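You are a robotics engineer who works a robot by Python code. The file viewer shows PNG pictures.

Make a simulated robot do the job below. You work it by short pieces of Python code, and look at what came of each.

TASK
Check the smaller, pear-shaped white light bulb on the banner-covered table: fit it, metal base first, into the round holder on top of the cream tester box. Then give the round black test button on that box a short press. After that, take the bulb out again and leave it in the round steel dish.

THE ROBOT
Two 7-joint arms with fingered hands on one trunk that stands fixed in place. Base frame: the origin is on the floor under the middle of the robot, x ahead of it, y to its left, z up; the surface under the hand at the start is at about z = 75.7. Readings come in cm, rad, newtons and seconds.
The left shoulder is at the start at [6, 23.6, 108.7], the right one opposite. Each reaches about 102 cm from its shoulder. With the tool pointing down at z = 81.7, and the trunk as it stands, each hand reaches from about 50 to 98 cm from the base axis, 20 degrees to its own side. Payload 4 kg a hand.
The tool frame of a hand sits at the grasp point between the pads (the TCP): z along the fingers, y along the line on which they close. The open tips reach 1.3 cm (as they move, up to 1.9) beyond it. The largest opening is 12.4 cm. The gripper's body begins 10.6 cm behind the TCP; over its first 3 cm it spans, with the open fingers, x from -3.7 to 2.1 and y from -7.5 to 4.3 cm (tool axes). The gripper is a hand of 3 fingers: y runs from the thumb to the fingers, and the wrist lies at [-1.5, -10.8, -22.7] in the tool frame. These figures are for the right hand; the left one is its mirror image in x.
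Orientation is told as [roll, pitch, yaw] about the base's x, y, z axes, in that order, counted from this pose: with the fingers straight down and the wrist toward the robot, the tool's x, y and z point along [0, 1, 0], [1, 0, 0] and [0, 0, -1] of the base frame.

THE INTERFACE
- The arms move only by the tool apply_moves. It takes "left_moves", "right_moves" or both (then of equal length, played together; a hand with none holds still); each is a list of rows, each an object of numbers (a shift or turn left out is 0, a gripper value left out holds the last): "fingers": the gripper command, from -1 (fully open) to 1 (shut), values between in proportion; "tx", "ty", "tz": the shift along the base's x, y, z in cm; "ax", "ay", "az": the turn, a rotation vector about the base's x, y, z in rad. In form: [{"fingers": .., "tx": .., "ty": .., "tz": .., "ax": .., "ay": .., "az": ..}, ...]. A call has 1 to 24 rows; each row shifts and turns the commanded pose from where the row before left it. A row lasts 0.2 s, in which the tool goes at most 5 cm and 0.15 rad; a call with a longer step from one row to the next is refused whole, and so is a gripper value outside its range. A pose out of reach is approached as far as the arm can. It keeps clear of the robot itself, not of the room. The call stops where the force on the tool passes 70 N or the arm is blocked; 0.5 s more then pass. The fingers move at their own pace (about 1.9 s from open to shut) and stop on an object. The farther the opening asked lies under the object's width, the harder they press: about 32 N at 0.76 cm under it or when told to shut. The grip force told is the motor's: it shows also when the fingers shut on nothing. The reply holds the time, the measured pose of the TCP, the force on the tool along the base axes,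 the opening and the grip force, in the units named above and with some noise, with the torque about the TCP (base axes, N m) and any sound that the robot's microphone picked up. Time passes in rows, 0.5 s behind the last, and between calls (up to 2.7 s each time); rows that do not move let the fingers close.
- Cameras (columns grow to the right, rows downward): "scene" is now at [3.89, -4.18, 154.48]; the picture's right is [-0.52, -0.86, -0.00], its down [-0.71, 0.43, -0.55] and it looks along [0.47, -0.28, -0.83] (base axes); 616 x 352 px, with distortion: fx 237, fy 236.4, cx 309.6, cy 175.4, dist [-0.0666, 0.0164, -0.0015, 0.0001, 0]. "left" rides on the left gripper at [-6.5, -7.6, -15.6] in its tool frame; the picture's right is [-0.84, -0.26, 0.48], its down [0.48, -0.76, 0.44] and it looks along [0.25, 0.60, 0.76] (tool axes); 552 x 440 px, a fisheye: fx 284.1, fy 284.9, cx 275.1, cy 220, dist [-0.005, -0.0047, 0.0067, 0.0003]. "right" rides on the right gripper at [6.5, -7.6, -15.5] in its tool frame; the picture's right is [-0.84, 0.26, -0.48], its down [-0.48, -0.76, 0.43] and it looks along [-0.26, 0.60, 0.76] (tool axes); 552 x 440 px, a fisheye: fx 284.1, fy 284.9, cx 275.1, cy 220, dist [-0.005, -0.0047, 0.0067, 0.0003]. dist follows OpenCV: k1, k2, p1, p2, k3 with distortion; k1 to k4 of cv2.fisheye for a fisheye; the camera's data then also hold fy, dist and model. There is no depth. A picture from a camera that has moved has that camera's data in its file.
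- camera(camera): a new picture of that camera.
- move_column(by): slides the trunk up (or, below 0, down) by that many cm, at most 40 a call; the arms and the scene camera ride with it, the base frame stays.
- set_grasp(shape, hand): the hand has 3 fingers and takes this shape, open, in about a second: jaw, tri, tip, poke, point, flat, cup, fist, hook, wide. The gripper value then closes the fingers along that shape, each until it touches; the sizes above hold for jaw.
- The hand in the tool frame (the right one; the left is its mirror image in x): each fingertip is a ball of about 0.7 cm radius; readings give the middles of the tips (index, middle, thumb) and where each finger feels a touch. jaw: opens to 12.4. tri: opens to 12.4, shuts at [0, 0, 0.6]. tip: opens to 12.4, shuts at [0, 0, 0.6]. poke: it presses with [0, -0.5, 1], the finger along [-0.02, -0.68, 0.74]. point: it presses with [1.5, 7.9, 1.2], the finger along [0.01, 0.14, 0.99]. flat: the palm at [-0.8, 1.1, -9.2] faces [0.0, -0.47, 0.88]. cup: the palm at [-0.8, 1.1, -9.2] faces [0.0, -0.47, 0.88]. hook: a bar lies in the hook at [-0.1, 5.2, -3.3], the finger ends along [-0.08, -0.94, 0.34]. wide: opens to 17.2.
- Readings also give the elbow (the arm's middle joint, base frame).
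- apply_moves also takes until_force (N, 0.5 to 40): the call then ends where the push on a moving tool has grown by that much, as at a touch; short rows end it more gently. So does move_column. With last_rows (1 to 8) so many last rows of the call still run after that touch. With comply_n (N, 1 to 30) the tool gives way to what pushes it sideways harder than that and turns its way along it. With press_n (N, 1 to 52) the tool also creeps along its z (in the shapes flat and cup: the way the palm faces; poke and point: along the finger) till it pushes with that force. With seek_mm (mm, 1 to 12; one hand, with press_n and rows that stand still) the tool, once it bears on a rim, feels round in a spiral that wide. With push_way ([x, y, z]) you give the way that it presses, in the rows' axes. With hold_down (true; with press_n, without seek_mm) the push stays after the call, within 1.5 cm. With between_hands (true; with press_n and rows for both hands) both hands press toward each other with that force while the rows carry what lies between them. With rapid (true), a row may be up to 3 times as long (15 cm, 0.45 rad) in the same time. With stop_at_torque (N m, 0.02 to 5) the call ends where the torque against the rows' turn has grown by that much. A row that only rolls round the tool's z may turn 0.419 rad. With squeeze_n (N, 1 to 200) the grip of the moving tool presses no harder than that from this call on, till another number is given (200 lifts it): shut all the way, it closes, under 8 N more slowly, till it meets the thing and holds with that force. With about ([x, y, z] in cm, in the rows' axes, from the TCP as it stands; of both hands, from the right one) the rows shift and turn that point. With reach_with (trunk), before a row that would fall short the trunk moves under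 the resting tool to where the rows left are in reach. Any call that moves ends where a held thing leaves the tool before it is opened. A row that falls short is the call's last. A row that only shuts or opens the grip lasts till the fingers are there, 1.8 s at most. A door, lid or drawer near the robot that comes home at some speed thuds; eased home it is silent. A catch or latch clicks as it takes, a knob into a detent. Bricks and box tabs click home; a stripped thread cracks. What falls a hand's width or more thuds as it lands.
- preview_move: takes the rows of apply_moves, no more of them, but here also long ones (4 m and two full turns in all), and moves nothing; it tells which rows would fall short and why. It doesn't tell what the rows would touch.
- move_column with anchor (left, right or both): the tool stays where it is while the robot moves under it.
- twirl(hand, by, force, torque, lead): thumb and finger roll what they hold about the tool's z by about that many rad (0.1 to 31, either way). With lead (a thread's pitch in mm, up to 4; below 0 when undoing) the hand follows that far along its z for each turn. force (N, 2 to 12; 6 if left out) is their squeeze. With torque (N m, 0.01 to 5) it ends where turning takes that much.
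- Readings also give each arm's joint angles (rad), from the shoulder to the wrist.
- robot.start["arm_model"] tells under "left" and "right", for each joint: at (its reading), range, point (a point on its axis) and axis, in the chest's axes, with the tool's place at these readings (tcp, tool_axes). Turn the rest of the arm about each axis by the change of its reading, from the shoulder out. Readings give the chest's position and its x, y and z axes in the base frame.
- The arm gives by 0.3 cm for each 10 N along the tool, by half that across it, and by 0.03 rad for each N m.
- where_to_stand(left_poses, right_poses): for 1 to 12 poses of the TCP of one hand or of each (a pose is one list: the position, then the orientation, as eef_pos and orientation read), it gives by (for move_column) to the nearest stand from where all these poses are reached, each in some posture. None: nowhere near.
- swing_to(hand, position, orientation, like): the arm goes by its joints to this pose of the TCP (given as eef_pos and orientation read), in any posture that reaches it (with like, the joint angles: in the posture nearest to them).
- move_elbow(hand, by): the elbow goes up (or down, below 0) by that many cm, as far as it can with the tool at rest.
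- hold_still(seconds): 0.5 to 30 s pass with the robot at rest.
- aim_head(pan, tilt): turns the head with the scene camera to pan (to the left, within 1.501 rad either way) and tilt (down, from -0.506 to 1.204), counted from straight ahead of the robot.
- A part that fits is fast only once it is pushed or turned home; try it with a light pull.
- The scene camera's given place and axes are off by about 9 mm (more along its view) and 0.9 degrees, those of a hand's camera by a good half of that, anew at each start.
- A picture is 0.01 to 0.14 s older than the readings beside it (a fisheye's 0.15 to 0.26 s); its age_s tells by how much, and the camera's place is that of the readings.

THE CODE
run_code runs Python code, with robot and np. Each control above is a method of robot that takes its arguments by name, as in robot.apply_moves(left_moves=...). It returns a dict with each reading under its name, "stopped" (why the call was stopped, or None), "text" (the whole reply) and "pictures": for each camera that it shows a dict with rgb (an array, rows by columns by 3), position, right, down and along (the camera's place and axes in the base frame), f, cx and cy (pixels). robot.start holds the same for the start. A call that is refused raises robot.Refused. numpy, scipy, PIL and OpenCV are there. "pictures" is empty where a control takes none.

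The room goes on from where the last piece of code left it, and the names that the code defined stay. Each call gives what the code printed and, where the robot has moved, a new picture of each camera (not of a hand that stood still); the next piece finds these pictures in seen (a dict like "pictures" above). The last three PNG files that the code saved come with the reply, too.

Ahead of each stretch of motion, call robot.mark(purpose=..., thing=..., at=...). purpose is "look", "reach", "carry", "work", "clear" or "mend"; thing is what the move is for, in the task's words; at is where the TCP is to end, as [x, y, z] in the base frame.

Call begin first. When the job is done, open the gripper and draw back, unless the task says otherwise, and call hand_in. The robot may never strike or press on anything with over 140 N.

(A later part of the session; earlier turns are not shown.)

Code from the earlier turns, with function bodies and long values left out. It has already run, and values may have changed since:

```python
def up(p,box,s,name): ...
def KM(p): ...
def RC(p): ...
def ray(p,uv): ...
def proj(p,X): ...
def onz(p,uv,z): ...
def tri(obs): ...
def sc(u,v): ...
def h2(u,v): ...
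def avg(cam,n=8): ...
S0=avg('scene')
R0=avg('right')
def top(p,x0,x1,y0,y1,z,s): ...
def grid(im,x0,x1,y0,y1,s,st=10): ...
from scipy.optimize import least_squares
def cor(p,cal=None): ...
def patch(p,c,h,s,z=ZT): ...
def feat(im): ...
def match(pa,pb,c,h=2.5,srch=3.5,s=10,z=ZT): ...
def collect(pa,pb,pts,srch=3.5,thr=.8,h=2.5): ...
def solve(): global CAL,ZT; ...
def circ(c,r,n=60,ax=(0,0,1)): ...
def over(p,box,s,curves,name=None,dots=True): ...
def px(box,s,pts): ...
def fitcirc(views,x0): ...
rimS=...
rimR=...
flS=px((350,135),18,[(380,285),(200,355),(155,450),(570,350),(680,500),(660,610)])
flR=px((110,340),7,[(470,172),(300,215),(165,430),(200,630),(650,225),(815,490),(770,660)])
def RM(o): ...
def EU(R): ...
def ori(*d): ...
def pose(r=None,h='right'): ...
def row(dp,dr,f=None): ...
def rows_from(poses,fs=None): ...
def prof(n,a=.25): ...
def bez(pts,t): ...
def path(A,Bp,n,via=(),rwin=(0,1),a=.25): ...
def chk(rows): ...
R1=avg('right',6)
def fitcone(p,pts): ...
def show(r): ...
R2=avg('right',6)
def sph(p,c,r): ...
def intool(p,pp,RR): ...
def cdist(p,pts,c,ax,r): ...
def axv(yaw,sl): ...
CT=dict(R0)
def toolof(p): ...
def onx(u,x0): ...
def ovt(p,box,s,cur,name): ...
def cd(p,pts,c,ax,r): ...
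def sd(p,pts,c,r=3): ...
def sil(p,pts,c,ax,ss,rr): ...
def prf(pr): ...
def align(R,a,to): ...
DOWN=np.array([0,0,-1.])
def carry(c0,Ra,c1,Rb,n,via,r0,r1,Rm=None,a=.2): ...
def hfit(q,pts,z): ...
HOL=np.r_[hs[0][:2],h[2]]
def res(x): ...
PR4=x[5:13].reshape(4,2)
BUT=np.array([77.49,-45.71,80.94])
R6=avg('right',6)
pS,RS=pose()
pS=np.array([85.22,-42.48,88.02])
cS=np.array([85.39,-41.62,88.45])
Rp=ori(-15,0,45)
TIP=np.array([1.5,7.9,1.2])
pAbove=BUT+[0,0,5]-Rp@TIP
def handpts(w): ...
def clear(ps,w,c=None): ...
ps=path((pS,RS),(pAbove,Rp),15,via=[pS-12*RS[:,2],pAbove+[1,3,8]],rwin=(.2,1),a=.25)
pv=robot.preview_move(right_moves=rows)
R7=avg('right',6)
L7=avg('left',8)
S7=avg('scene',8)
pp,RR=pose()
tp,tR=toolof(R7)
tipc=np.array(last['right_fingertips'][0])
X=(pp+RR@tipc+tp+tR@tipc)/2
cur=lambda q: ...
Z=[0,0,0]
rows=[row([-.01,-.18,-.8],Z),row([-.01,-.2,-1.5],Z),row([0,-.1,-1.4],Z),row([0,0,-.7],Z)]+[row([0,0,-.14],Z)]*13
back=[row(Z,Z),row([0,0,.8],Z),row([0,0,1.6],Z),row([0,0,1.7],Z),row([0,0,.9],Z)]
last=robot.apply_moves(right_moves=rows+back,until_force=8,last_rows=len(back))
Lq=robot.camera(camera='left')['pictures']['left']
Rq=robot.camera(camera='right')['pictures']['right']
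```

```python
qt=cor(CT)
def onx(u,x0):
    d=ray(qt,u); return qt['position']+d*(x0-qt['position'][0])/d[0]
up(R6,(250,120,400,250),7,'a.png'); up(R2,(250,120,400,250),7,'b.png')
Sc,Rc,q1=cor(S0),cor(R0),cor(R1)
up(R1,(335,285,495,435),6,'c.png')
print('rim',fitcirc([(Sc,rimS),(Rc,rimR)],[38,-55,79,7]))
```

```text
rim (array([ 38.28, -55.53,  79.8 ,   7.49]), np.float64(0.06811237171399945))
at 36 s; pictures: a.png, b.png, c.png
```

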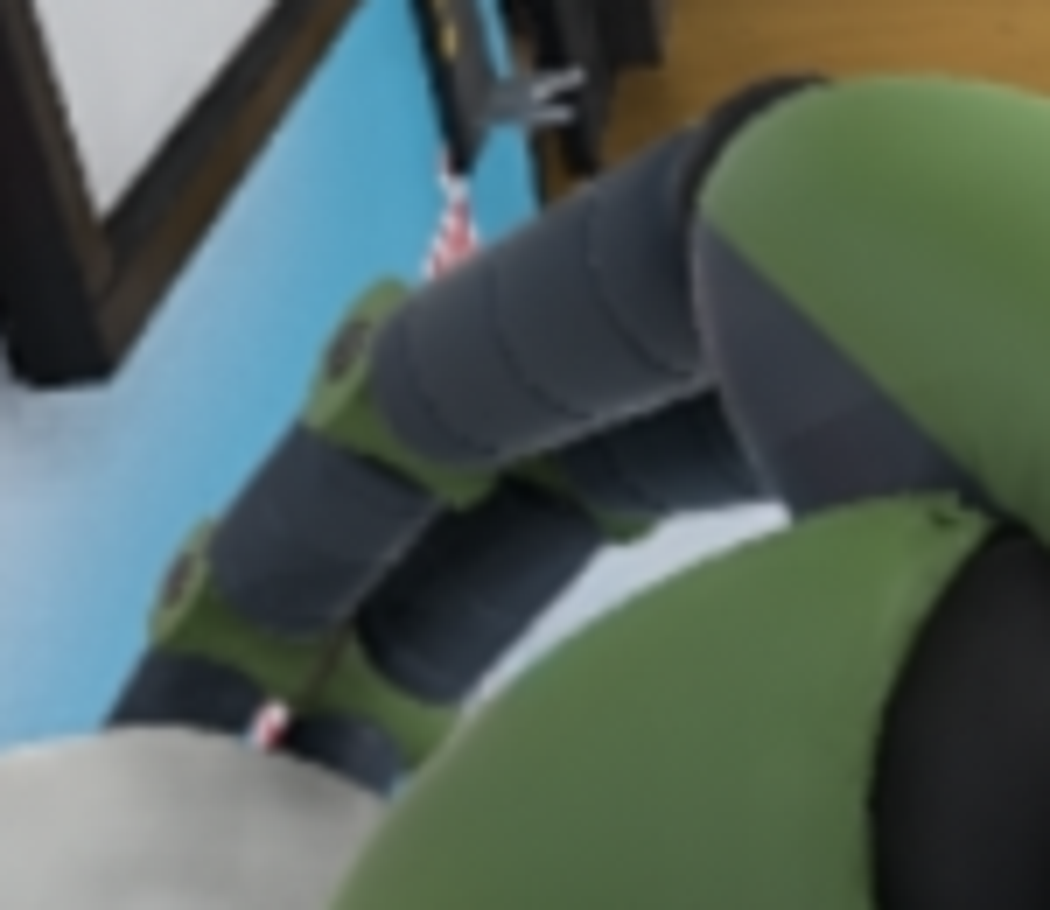

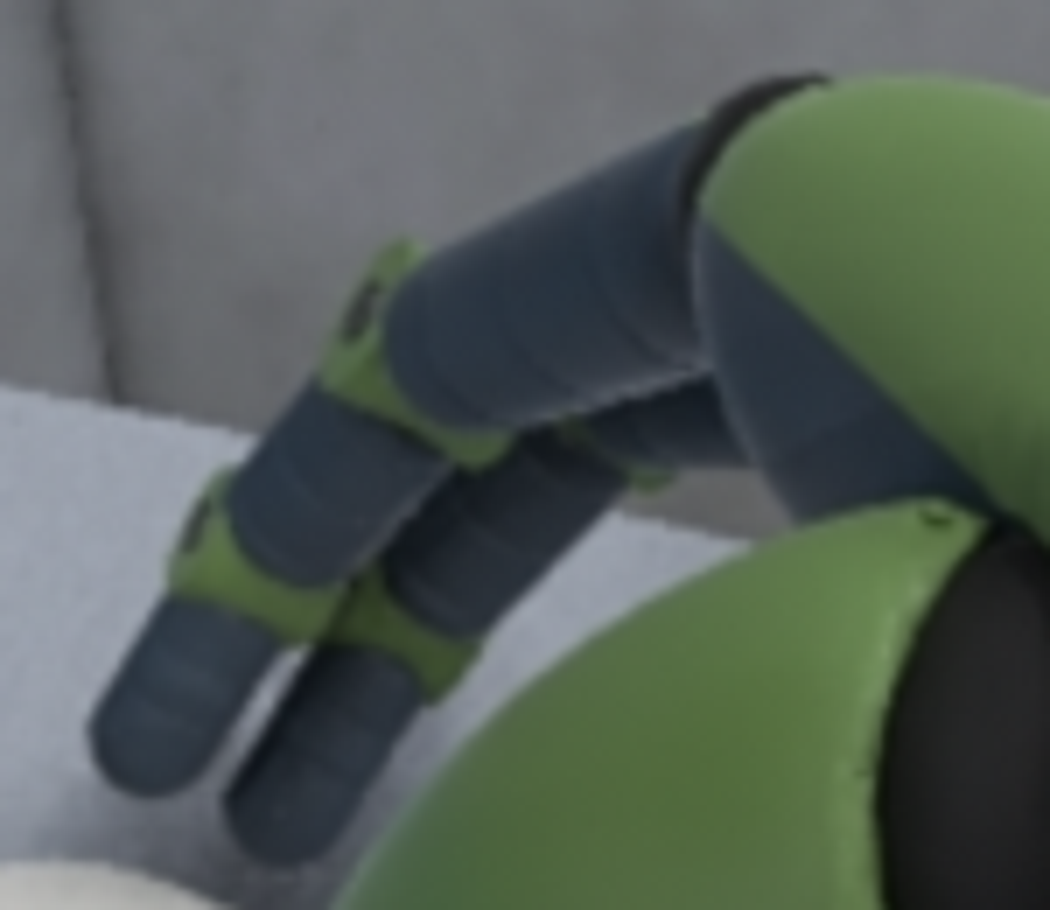

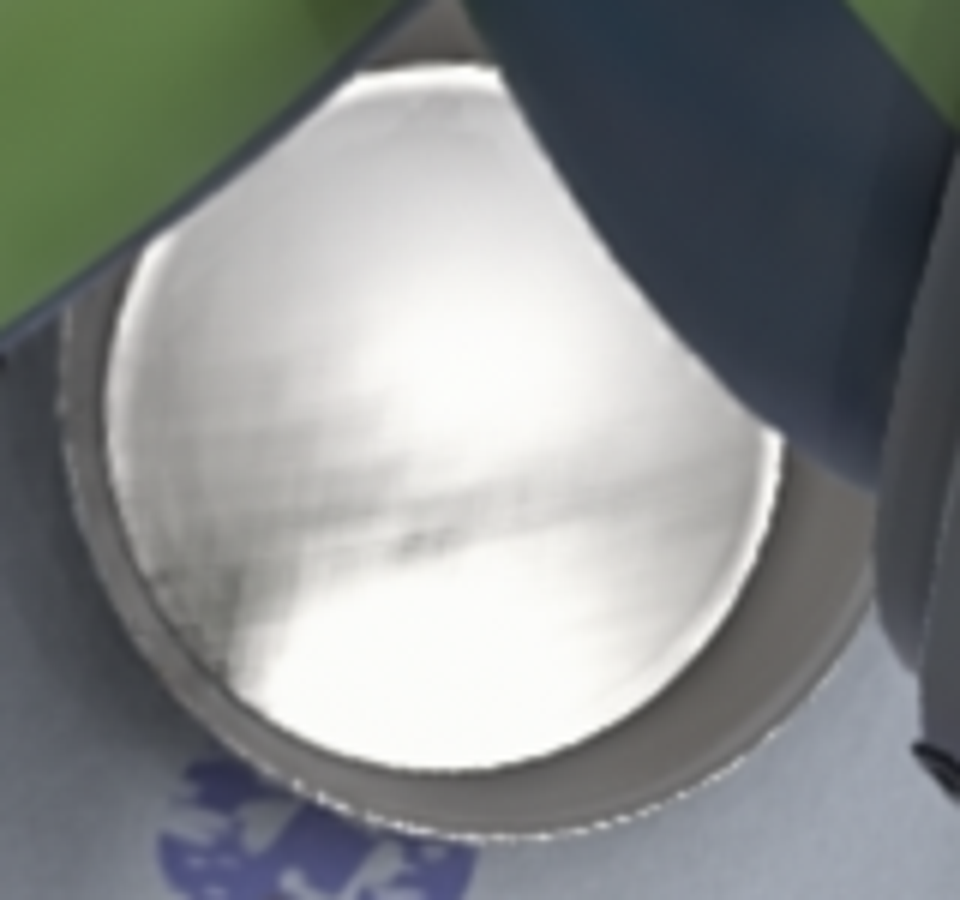

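```python
rim1=px((335,285),6,[(58,340),(62,460),(110,600),(200,725),(330,808),(500,840),(660,812),(780,730),(860,620)])
fl1=px((335,285),6,[(430,62),(140,260),(107,400),(135,560),(230,690),(440,772),(640,705),(750,560),(782,450)])
print('rim',fitcirc([(Sc,rimS),(Rc,rimR),(q1,rim1)],[38,-55,79,7]))
print('floor',fitcirc([(Sc,flS),(Rc,flR),(q1,fl1)],[38,-55,76,6]))
bb=((250,120),7)
for nm,U in(('hold',[(178,582),(343,352)]),('8cm',[(197,525),(360,310)])):
    for x0 in(1.6,1.9): print(nm,x0,[onx(u,x0) for u in px(*bb,U)])
for be,yw in((48,45),(48,30),(48,10),(52,30)):
    Rr_=ori(-be,0,yw); pg=np.array([85.45,-41.64,88.48])-Rr_@np.array([-.05,.8,-.5]); Rd=ori(76-be,0,-30)
    seq=[pose(),(pg-8*Rr_[:,2],Rr_),(pg,Rr_),(pg+[0,0,6],Rr_),(np.array([38,-57,88.]),Rd),(np.array([38,-57,79.]),Rd)]
    print(be,yw,robot.preview_move(right_moves=rows_from(seq))['text'].split('\n')[0])
```

```text
rim (array([ 38.23, -55.49,  79.9 ,   7.47]), np.float64(0.07135123916248892))
floor (array([ 38.19, -55.52,  77.13,   6.21]), np.float64(0.1098112069130076))
hold 1.6 [array([ 1.6 ,  4.8 , -1.54]), array([ 1.6 ,  6.13, -3.95])]
hold 1.9 [array([ 1.9 ,  3.94, -2.51]), array([ 1.9 ,  5.18, -4.75])]
8cm 1.6 [array([ 1.6 ,  5.61, -1.5 ]), array([ 1.6 ,  6.66, -4.04])]
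8cm 1.9 [array([ 1.9 ,  4.69, -2.47]), array([ 1.9 ,  5.67, -4.84])]
48 45 every row is in reach
48 30 every row is in reach
48 10 every row is in reach
52 30 every row is in reach
at 36 s; pictures: scene
```

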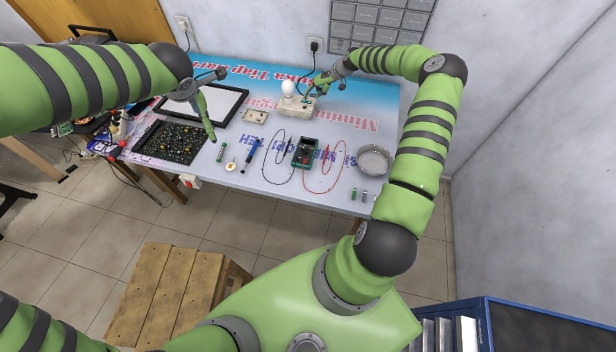

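```python
cS=np.array([85.45,-41.64,88.48]); Rr_=ori(-48,0,35); pg=cS-Rr_@np.array([-.05,.8,-.5])
robot.mark(purpose='reach',thing='pear-shaped white light bulb',at=[float(v) for v in pg])
last=robot.set_grasp(shape='jaw',hand='right'); show(last)
p0_,R0_=pose()
n=16
ps=path((p0_,R0_),(pg,Rr_),n,via=[p0_+[.5,3,8],pg-12*Rr_[:,2]],rwin=(0,.8),a=.3)
print(clear(ps,9.0))
fs=np.interp(np.arange(n),[0,3,11,n],[-1,-1,-.45,-.45])
rows=rows_from(ps,fs); chk(rows)
pv=robot.preview_move(right_moves=rows); print(pv['text'])
if 'every row is in reach' in pv['text'] and clear(ps,9.0).min()>.5:
    last=robot.apply_moves(right_moves=rows); show(last); print(pg)
    R8=avg('right',6); R8['cam']='right'; L8=avg('left',8); L8['cam']='left'
    q=cor(R8); tp,tR=toolof(R8); print((cS-tp)@tR,(cS-pose()[0])@pose()[1])
    over(q,(130,185,330,375),5,[sph(q,cS,3),circ(HOL,1.45)]+[circ(cS+DOWN*a,b) for a,b in PR4[:2]],'a.png')
    up(L8,(425,40,505,125),12,'b.png')
```

```text
t: 36.9
right_eef_pos: [72.65, -52.68, 87.13]
right_orientation: [-0.268, 0.004, 0.791]
right_contact_force: [-0.3, -0.2, -0.9]
right_wrist_torque: [0.0, 0.01, -0.03]
right_grip_width: 11.82
right_grip_force: 0.1
right_shape: jaw
right_fingertips: [[0.82, 6.91, 0.46], [-0.96, 6.33, 0.57], [0.17, -6.28, 0.44]]
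right_joint angles: [0.902, 0.829, 0.674, 1.351, -0.351, 0.546, -1.285]
right_elbow: [27.63, -53.67, 124.11]
chest position: [0.27, -0.21, 108.61]
[6.33 6.28 6.02 5.58 5.03 4.49 3.94 3.22 2.67 2.28 1.98 1.67 1.27 0.9
 0.73 0.81 0.81]
16 rows, max step 2.0516820969514704 0.05945632096388282
every row is in reach
right fingertips at the last pose, as now bent (base frame): [[90.6, -38.2, 87.1], [90.9, -39.4, 88.3], [80.0, -46.0, 87.7]]
t: 40.6
right_eef_pos: [85.09, -42.25, 88.14]
right_orientation: [-0.836, -0.003, 0.609]
right_contact_force: [1.0, 0.7, 0.7]
right_wrist_torque: [0.0, 0.0, 0.06]
right_grip_width: 8.96
right_grip_force: 0.0
right_shape: jaw
right_fingertips: [[0.72, 5.23, 0.53], [-0.84, 5.17, 0.53], [-0.05, -5.23, 0.41]]
right_joint angles: [-0.145, 0.932, -0.548, 1.482, -0.223, -0.284, -0.791]
right_elbow: [39.77, -28.3, 129.58]
right joints allow a turn about the tool's z of: [2.967, -1.745]
chest position: [0.31, -0.13, 108.61]
[ 84.99 -42.38  88.11]
[-0.2   0.63 -0.38] [-0.05  0.65 -0.45]
at 41 s; pictures: scene, right, a.png, b.png
```

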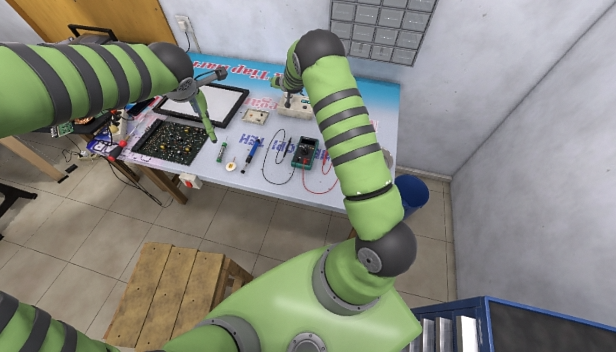

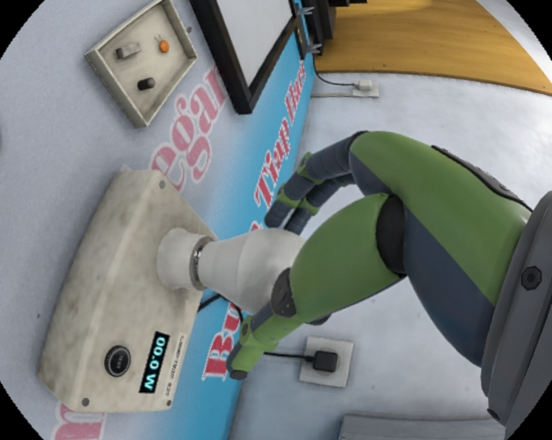

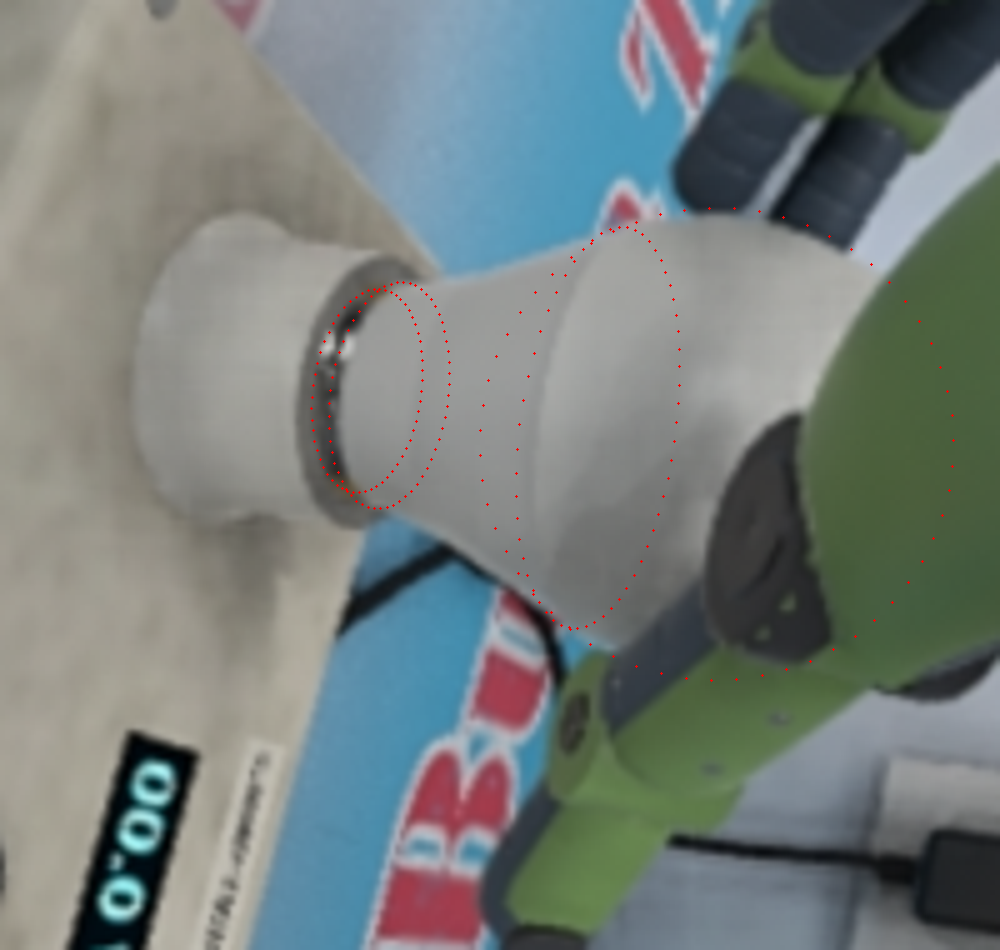

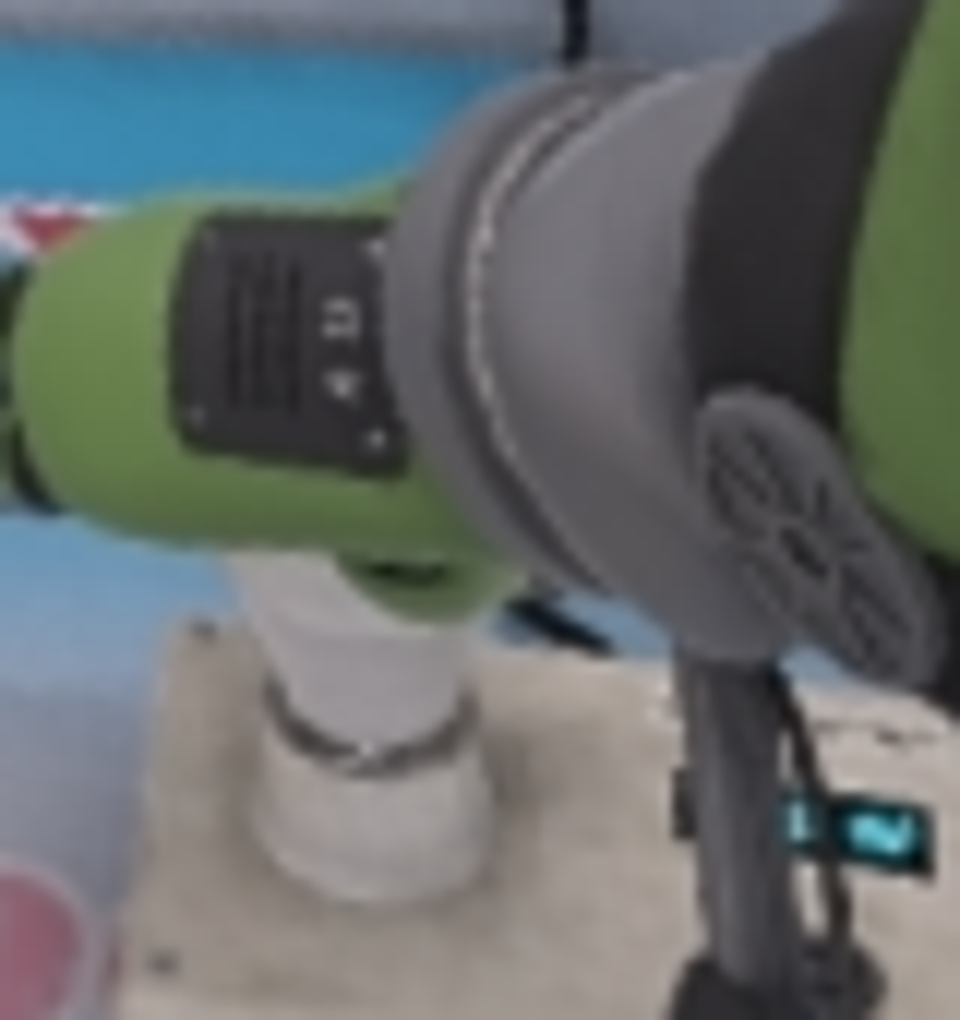

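```python
d=Rr_@np.array([-.22,-.12,0])
rows=[row(d*.6,Z,-.25),row(d*.4,Z,-.2),row(Z,Z,1),row(Z,Z,1)]
last=robot.apply_moves(right_moves=rows,squeeze_n=15); show(last)
R9=robot.camera(camera='right')['pictures']['right']; R9['cam']='right'
if 5.6<last['right_grip_width']<7 and last['right_grip_force']>10:
    pG,RG=pose()
    robot.mark(purpose='work',thing='pear-shaped white light bulb',at=[float(v) for v in pG+[0,0,3.5]])
    rows=[row([0,0,v],Z) for v in (.15,.25,.3,.4,.5,.5,.5,.5,.4)]
    last=robot.apply_moves(right_moves=rows,until_force=14); show(last)
    R10=avg('right',6); R10['cam']='right'
    up(R9,(130,185,330,345),5,'a.png'); up(R10,(130,185,330,345),6,'b.png')
```

```text
t: 42.3
right_eef_pos: [85.01, -42.4, 88.28]
right_orientation: [-0.836, -0.003, 0.609]
right_contact_force: [0.4, 0.8, 1.2]
right_mean force: [-0.05, 0.25, 0.1]
right_wrist_torque: [0.01, -0.04, -0.01]
right_grip_width: 6.41
right_grip_force: 15.2
right_shape: jaw
right_fingertips: [[0.76, 3.94, 0.55], [-0.86, 4.02, 0.54], [-0.04, -3.72, 0.89]]
right_touch: [[0.81, 3.61, 0.49], [-0.75, 3.34, 0.45], [0.33, -1.72, -1.43]]
right_joint angles: [-0.14, 0.927, -0.543, 1.48, -0.23, -0.281, -0.791]
right_elbow: [39.85, -28.34, 129.41]
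right joints allow a turn about the tool's z of: [2.967, -1.745]
chest position: [0.16, -0.01, 108.7]
t: 44.8
right_eef_pos: [85.03, -42.5, 91.81]
right_orientation: [-0.836, -0.003, 0.609]
right_contact_force: [-0.2, 0.9, 0.1]
right_wrist_torque: [-0.01, 0.0, -0.03]
right_grip_width: 6.29
right_grip_force: 14.4
right_shape: jaw
right_fingertips: [[0.8, 3.92, 0.52], [-0.94, 3.77, 0.51], [-0.04, -3.72, 0.89]]
right_touch: [[0.79, 3.48, 0.56], [-0.73, 3.27, 0.43], [0.31, -1.79, -1.38]]
right_joint angles: [-0.157, 0.867, -0.538, 1.484, -0.25, -0.225, -0.792]
right_elbow: [38.36, -28.4, 131.54]
right joints allow a turn about the tool's z of: [2.967, -1.745]
chest position: [0.17, -0.02, 108.7]
at 45 s; pictures: scene, right, a.png, b.png
```

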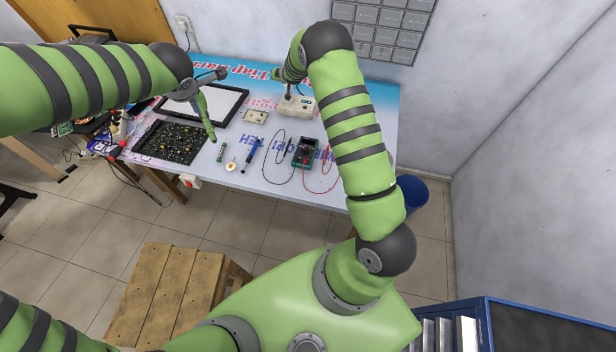

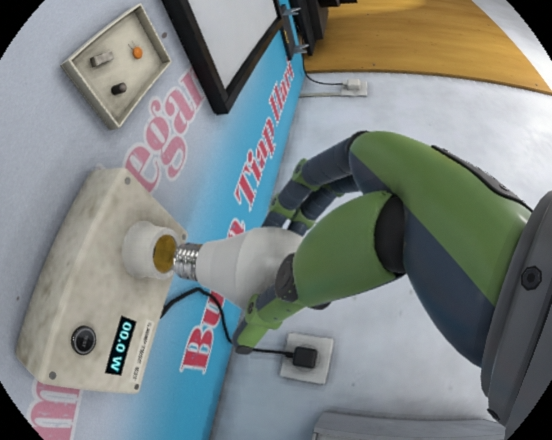

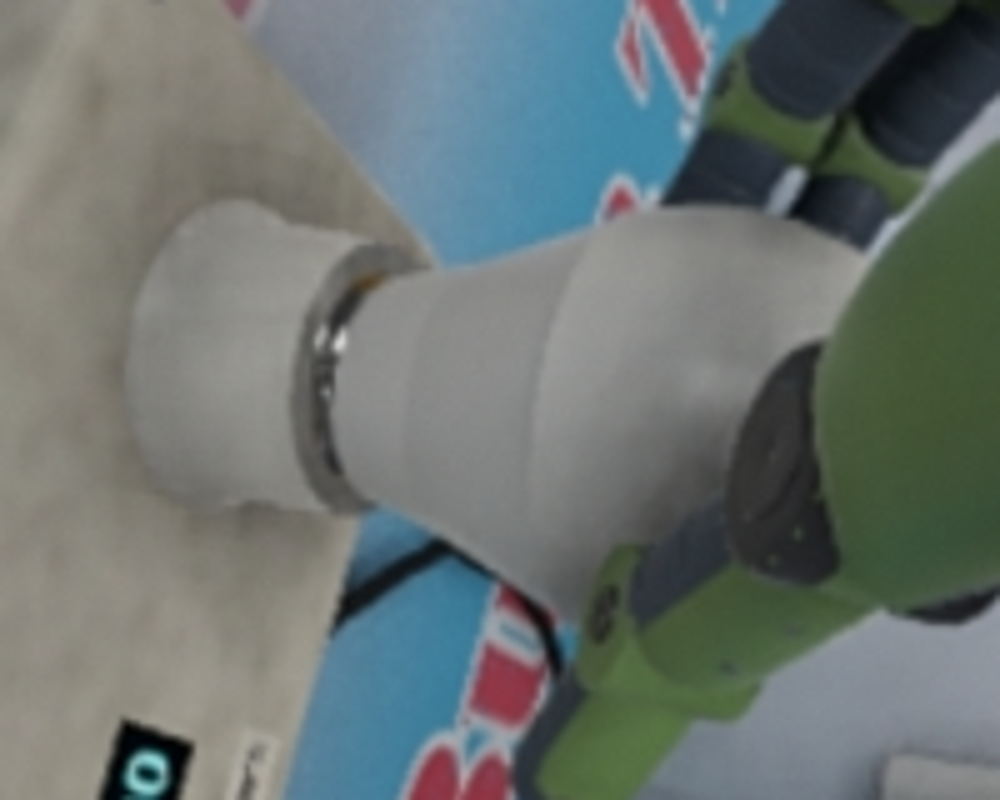

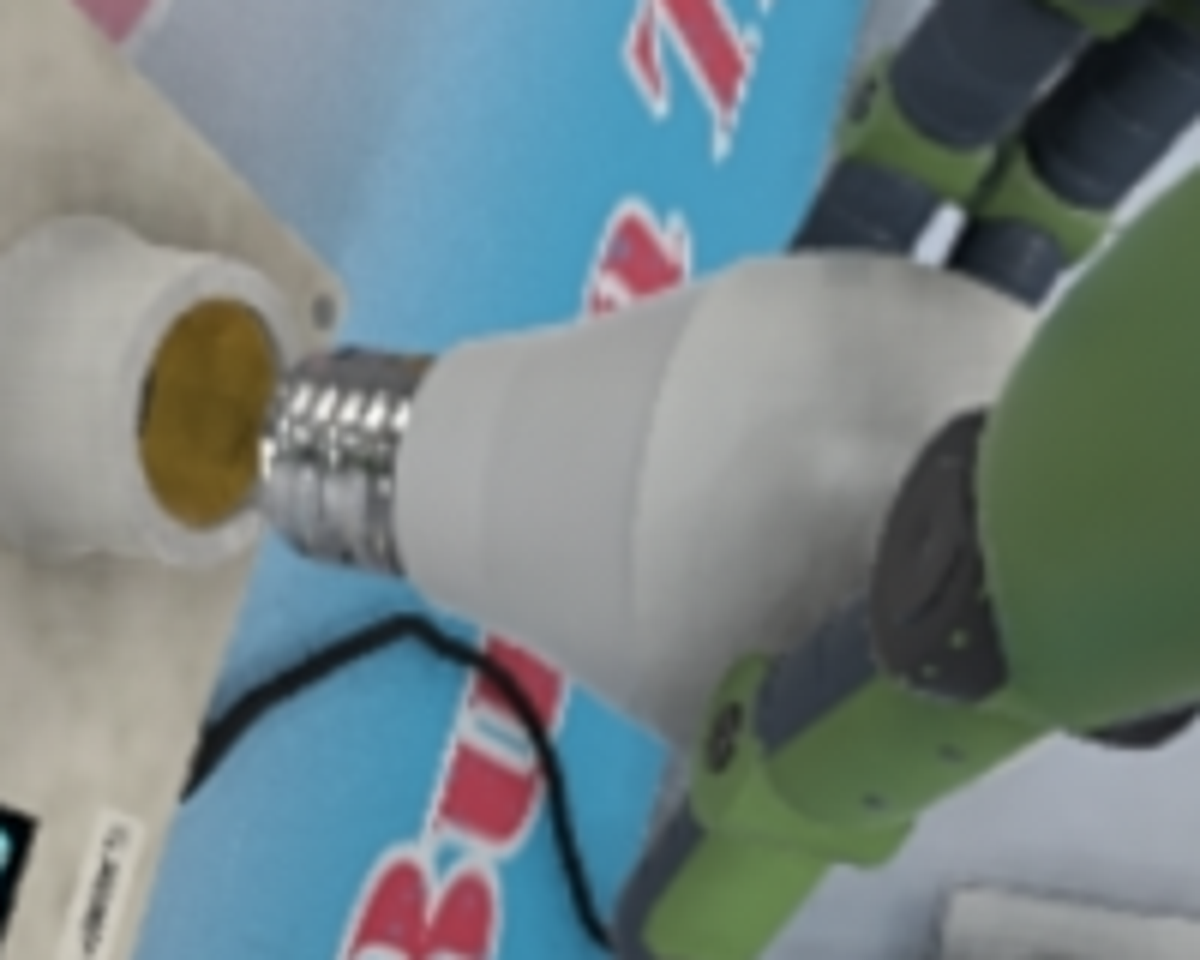

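```python
b10=((130,185),6); q=cor(R10)
dm=px(*b10,[(740,262),(800,251),(860,249),(920,259),(980,281),(1030,305)])
sm=px(*b10,[(692,305),(662,380),(643,470),(635,560),(638,650)])
nk=px(*b10,[(440,355),(415,395),(398,460),(394,520),(403,570)])
be_=px(*b10,[(315,353),(285,385),(266,440),(265,490),(282,532),(310,558)])
co=px(*b10,[(540,329),(600,316),(680,288),(490,622),(560,662),(620,703),(670,740)])
cy=px(*b10,[(370,350),(415,355),(345,565),(385,573)])
tp,tR=toolof(R10)
def res(x):
    c=x[:3]; ax=np.array([x[3],x[4],-1]); ax/=np.linalg.norm(ax); pr=PR4
    r=sd(q,dm,c)+cd(q,sm,c+ax*pr[0,0],ax,pr[0,1])+cd(q,nk,c+ax*pr[1,0],ax,pr[1,1])+cd(q,be_,c+ax*pr[2,0],ax,pr[2,1])+sil(q,co,c,ax,*prf(pr))+sil(q,cy,c,ax,[0,9],[1.32]*2)
    return np.r_[np.array(r)/.5,x[3]/.04,x[4]/.04]
s=least_squares(res,np.r_[cS+[0,0,3.6],.01,.01],x_scale=.1,loss='soft_l1',diff_step=1e-4); x=s.x
ax=np.array([x[3],x[4],-1]); ax/=np.linalg.norm(ax); cT=(x[:3]-tp)@tR; aT=ax@tR
print(x[:3],np.degrees(x[3:]),np.std(s.fun),cT,aT)
DISH=np.array([38.23,-55.5])
yw=-30; az=np.radians(yw+90); u=np.array([np.cos(az),np.sin(az),0]); v=np.array([np.sin(az),-np.cos(az),0])
Rd=align(ori(28,0,yw),aT,axv(az,np.radians(14))); print(np.degrees(EU(Rd)))
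cD=np.r_[DISH,79.1]-1.75*u+.3*v
def dishclear(p,R,pts,rad):
    X=p+pts@R.T; r=np.linalg.norm(X[:,:2]-DISH,axis=1)
    prof_=np.array([[0,76.1],[5.3,76.1],[5.8,76.4],[6.2,77.1],[7.2,79.9],[7.5,79.9]])
    Pp=np.concatenate([np.linspace(a,b,25) for a,b in zip(prof_[:-1],prof_[1:])])
    return np.min(np.hypot(r[:,None]-Pp[:,0],X[:,2][:,None]-Pp[:,1]),axis=1)-rad
def hp(w):
    yf=w/2+.7; k=w-6.3; P_=[]
    for x in(.8,-.9): P_+=[[x,yf,.5],[x,4.8+.47*k,-1.5],[x,5.4+.4*k,-2.7],[x,6.1+.32*k,-4]]
    P_+=[[0,-yf,.75],[0,-2.5-.35*k,-1.5]]
    return np.array(P_)
for w in(6.3,7.8,8.4): print(w,dishclear(cD-Rd@cT,Rd,hp(w),.8))
print('base',dishclear(cD-Rd@cT,Rd,np.array([cT+aT*6.6,cT+aT*7.2]),np.array([1.3,.6])))
p0_,R0_=pose(); c0=p0_+R0_@cT; c1=cD+[0,0,5]
ps=carry(c0,R0_,c1,Rd,22,[c0+[-5,-1.5,6],c1+[6,2,12]],.04,.9,a=.25); ps[0]=(p0_,R0_)
rowsD=rows_from(ps); chk(rowsD)
for p_,R in ps[::2]: print(p_+R@cT,'base',p_+R@(cT+7.3*aT))
print(robot.preview_move(right_moves=rowsD+[row([0,0,-5],Z)])['text'])
```

```text
[ 85.84 -42.08  91.95] [-4.31  0.88] 0.9147586513278245 [-0.28  0.96  0.08] [ 0.78 -0.05  0.63]
[ 25.04  -0.82 -32.97]
6.3 [2.32 2.19 2.23 2.83 1.6  1.27 1.18 1.94 1.22 2.67]
7.8 [1.92 1.58 1.89 2.71 1.22 0.72 0.92 1.91 0.53 2.25]
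8.4 [1.64 1.35 1.77 2.68 0.96 0.49 0.84 1.92 0.26 2.08]
base [0.1  0.36]
22 rows, max step 3.7112931713689585 0.10790810365010746
[ 85.96 -42.15  91.97] base [ 85.43 -42.04  84.69]
[ 85.4  -42.32  92.5 ] base [ 84.87 -42.21  85.22]
[ 83.08 -43.03  93.71] base [ 82.59 -42.04  86.49]
[ 78.51 -44.43  94.78] base [ 78.22 -42.19  87.84]
[ 72.52 -46.27  95.26] base [ 72.58 -42.85  88.81]
[ 65.71 -48.37  95.11] base [ 66.27 -43.94  89.34]
[ 58.6  -50.58  94.29] base [ 59.79 -45.32  89.37]
[ 51.72 -52.71  92.81] base [ 53.61 -46.89  88.84]
[ 45.58 -54.63  90.63] base [ 48.25 -48.5   87.7 ]
[ 40.79 -56.14  87.81] base [ 44.23 -49.99  85.91]
[ 38.26 -56.95  85.18] base [ 41.8  -50.82  83.42]
[ 37.61 -57.17  84.1 ] base [ 41.16 -51.03  82.33]
every row is in reach
right fingertips at the last pose, as now bent (base frame): [[40.7, -57.7, 79.1], [39.8, -59.0, 78.4], [34.0, -54.1, 78.4]]
at 45 s; pictures: scene
```

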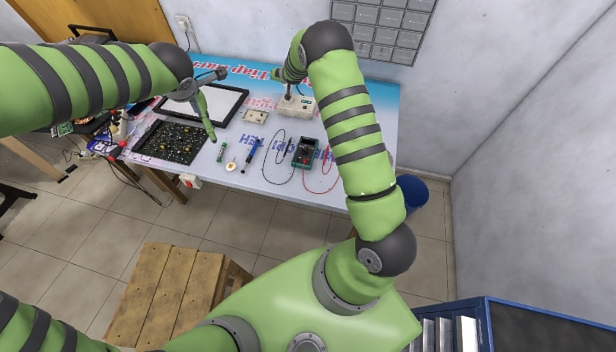

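```python
cT=np.array([-.17,.85,-.25]); aT=np.array([.76,-.03,.65]); aT/=np.linalg.norm(aT)
Rd=align(ori(28,0,yw),aT,axv(az,np.radians(14.5)))
cD=np.r_[DISH,79.1]-1.8*u+.35*v
c0=p0_+R0_@cT; c1=cD+[0,0,3.5]
ps=carry(c0,R0_,c1,Rd,22,[c0+[-4,-1.2,6],c1+[4,1.3,13]],.04,.88,a=.25)
rowsD=rows_from(ps); chk(rowsD)
print([round(float(min(dishclear(p_,R,hp(6.3),.8).min(),dishclear(p_,R,np.array([cT,cT+aT*6.6]),np.array([3,1.4])).min())),1) for p_,R in ps])
pv=robot.preview_move(right_moves=rowsD); print(pv['text'])
if 'every row is in reach' in pv['text']:
    robot.mark(purpose='carry',thing='pear-shaped white light bulb',at=[float(a) for a in cD-Rd@cT])
    last=robot.apply_moves(right_moves=rowsD); show(last); print(ps[-1][0],EU(Rd))
    R11=avg('right',6); R11['cam']='right'; S11=avg('scene',6); S11['cam']='scene'
    q=cor(R11); tp,tR=toolof(R11); cc=tp+tR@cT; aa=tR@aT
    cur=lambda q:[circ(np.r_[DISH,79.9],7.47,120),circ(np.r_[DISH,77.1],6.2,120),sph(q,cc,3)]+[circ(cc+aa*a,b,60,aa) for a,b in PR4[:3]]
    over(q,(110,140,390,420),4,cur(q),'a.png'); over(cor(S11),(335,125,415,195),13,cur(cor(S11)),'b.png')
```

```text
22 rows, max step 3.838780145483781 0.11054010721050267
[38.5, 38.5, 38.2, 37.5, 36.2, 34.3, 31.9, 29.2, 26.2, 23.1, 20.0, 17.0, 14.2, 11.8, 10.0, 8.4, 6.7, 5.0, 3.7, 2.4, 1.7, 1.5, 1.4]
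every row is in reach
right fingertips at the last pose, as now bent (base frame): [[40.8, -57.7, 82.3], [39.9, -59.0, 81.6], [34.0, -54.3, 81.6]]
t: 49.7
right_eef_pos: [36.89, -56.54, 82.45]
right_orientation: [0.457, -0.007, -0.55]
right_contact_force: [0.9, 0.2, 0.0]
right_wrist_torque: [-0.01, 0.04, 0.05]
right_grip_width: 6.23
right_grip_force: 15.1
right_shape: jaw
right_fingertips: [[0.8, 3.92, 0.52], [-0.94, 3.77, 0.51], [-0.01, -3.89, 0.72]]
right_touch: [[0.77, 3.46, 0.51], [-0.73, 3.39, 0.53], [0.27, -1.72, -1.42]]
right_joint angles: [1.319, 0.351, 0.169, 2.244, -1.408, -0.532, 0.942]
right_elbow: [10.83, -51.62, 136.98]
right joints allow a turn about the tool's z of: [4.363, -5.236]
chest position: [0.06, -0.09, 108.69]
[ 37.05 -56.56  82.44] [ 0.45 -0.01 -0.55]
at 50 s; pictures: scene, right, a.png, b.png
```

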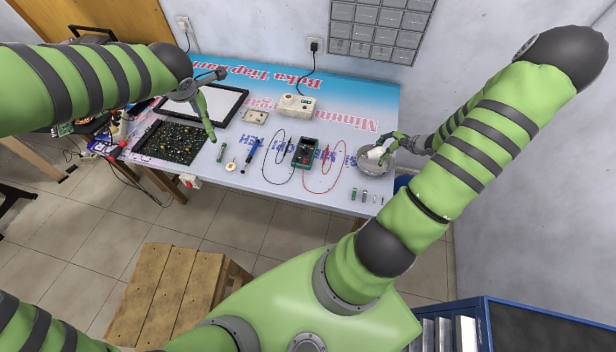

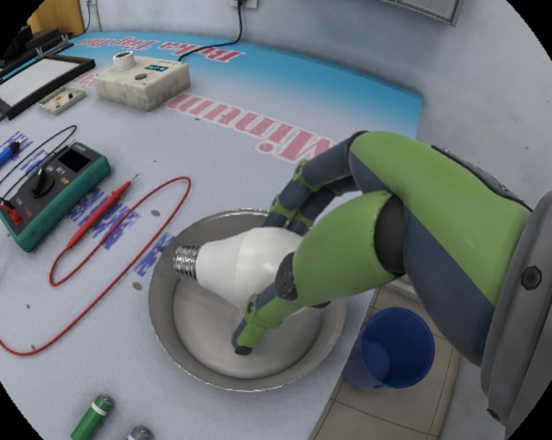

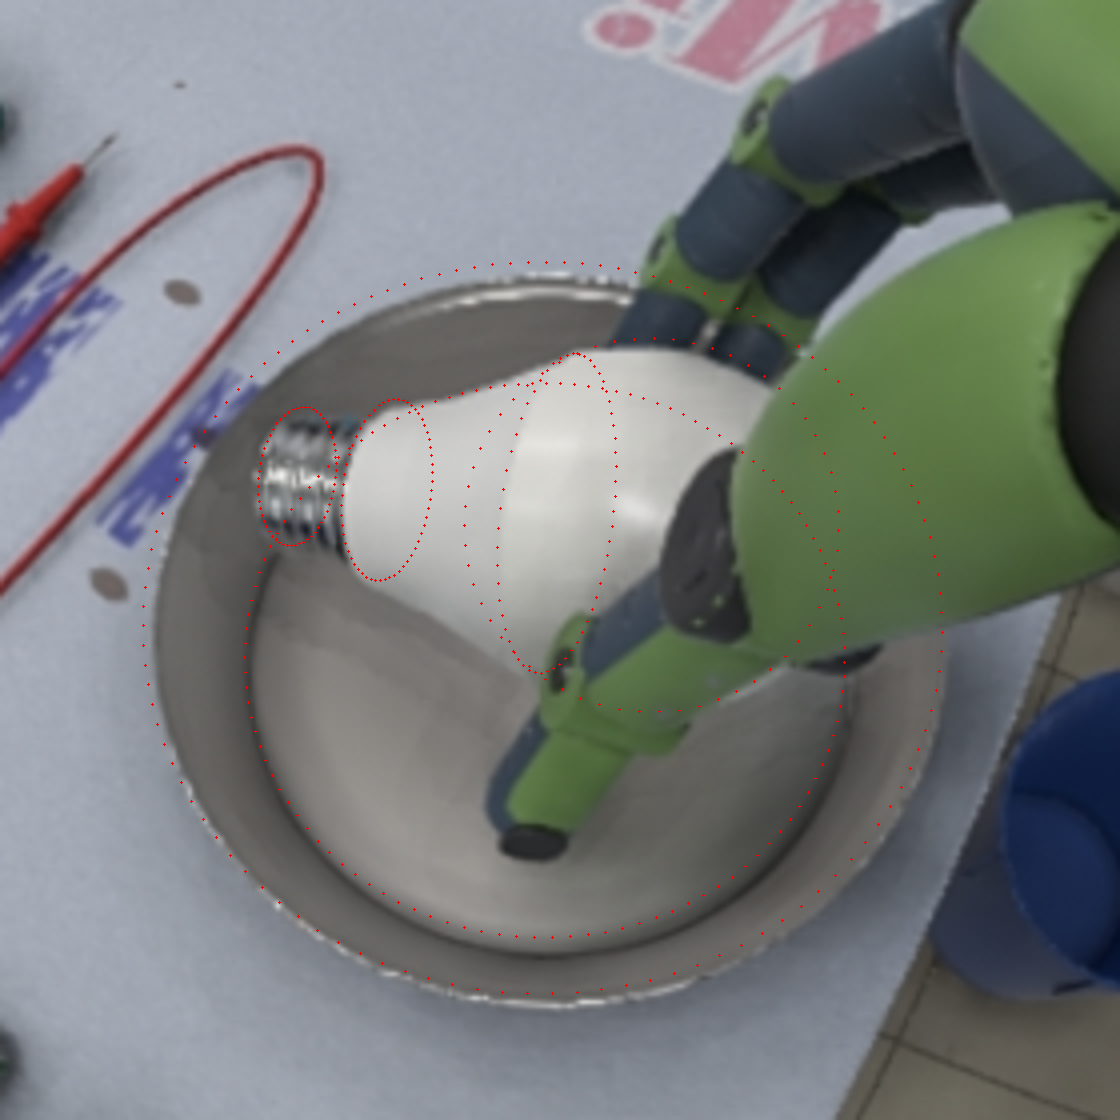

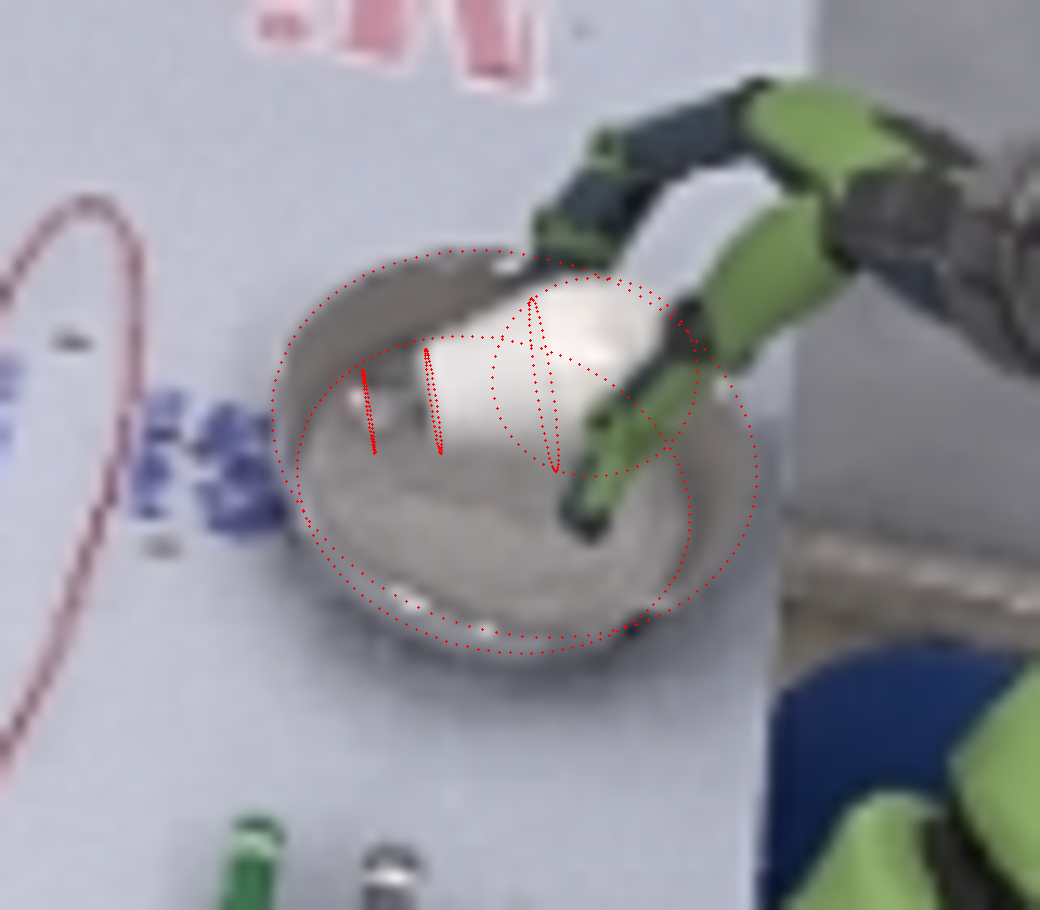

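```python
d=-.25*u-.1*v
rows=[row(d*.4+[0,0,-.5],Z),row(d*.4+[0,0,-1],Z),row(d*.2+[0,0,-.8],Z),row([0,0,-.35],Z)]+[row([0,0,-.13],Z)]*13
last=robot.apply_moves(right_moves=rows,until_force=3.5); show(last)
R12=avg('right',6); R12['cam']='right'; S12=avg('scene',6); S12['cam']='scene'
tp,tR=toolof(R12); cc=tp+tR@cT; aa=tR@aT; print(cc,cc+aa*6.76)
over(cor(R12),(110,140,390,420),4,cur(cor(R12)),'a.png'); over(cor(S12),(335,125,415,195),13,cur(cor(S12)),'b.png');
```

```text
t: 51.9
right_eef_pos: [36.73, -56.73, 79.84]
right_orientation: [0.457, -0.009, -0.55]
right_contact_force: [-0.8, 0.3, 1.5]
right_wrist_torque: [0.02, -0.02, 0.01]
right_grip_width: 6.22
right_grip_force: 15.1
right_shape: jaw
right_fingertips: [[0.8, 3.92, 0.52], [-0.94, 3.77, 0.51], [-0.01, -3.89, 0.72]]
right_touch: [[0.8, 3.47, 0.46], [-0.54, 3.37, 0.51], [0.32, -1.8, -1.39]]
right_joint angles: [1.318, 0.421, 0.154, 2.227, -1.346, -0.546, 0.848]
right_elbow: [11.59, -53.26, 134.96]
right joints allow a turn about the tool's z of: [4.363, -5.236]
chest position: [0.06, -0.08, 108.68]
stopped in row 7 (right hand): the force on the tool changed by as much as was asked; the commanded pose now lies on the row's line, as far along as the tool got
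[ 37.38 -57.21  80.02] [ 40.64 -51.53  78.35]
at 52 s; pictures: scene, right, a.png, b.png
```

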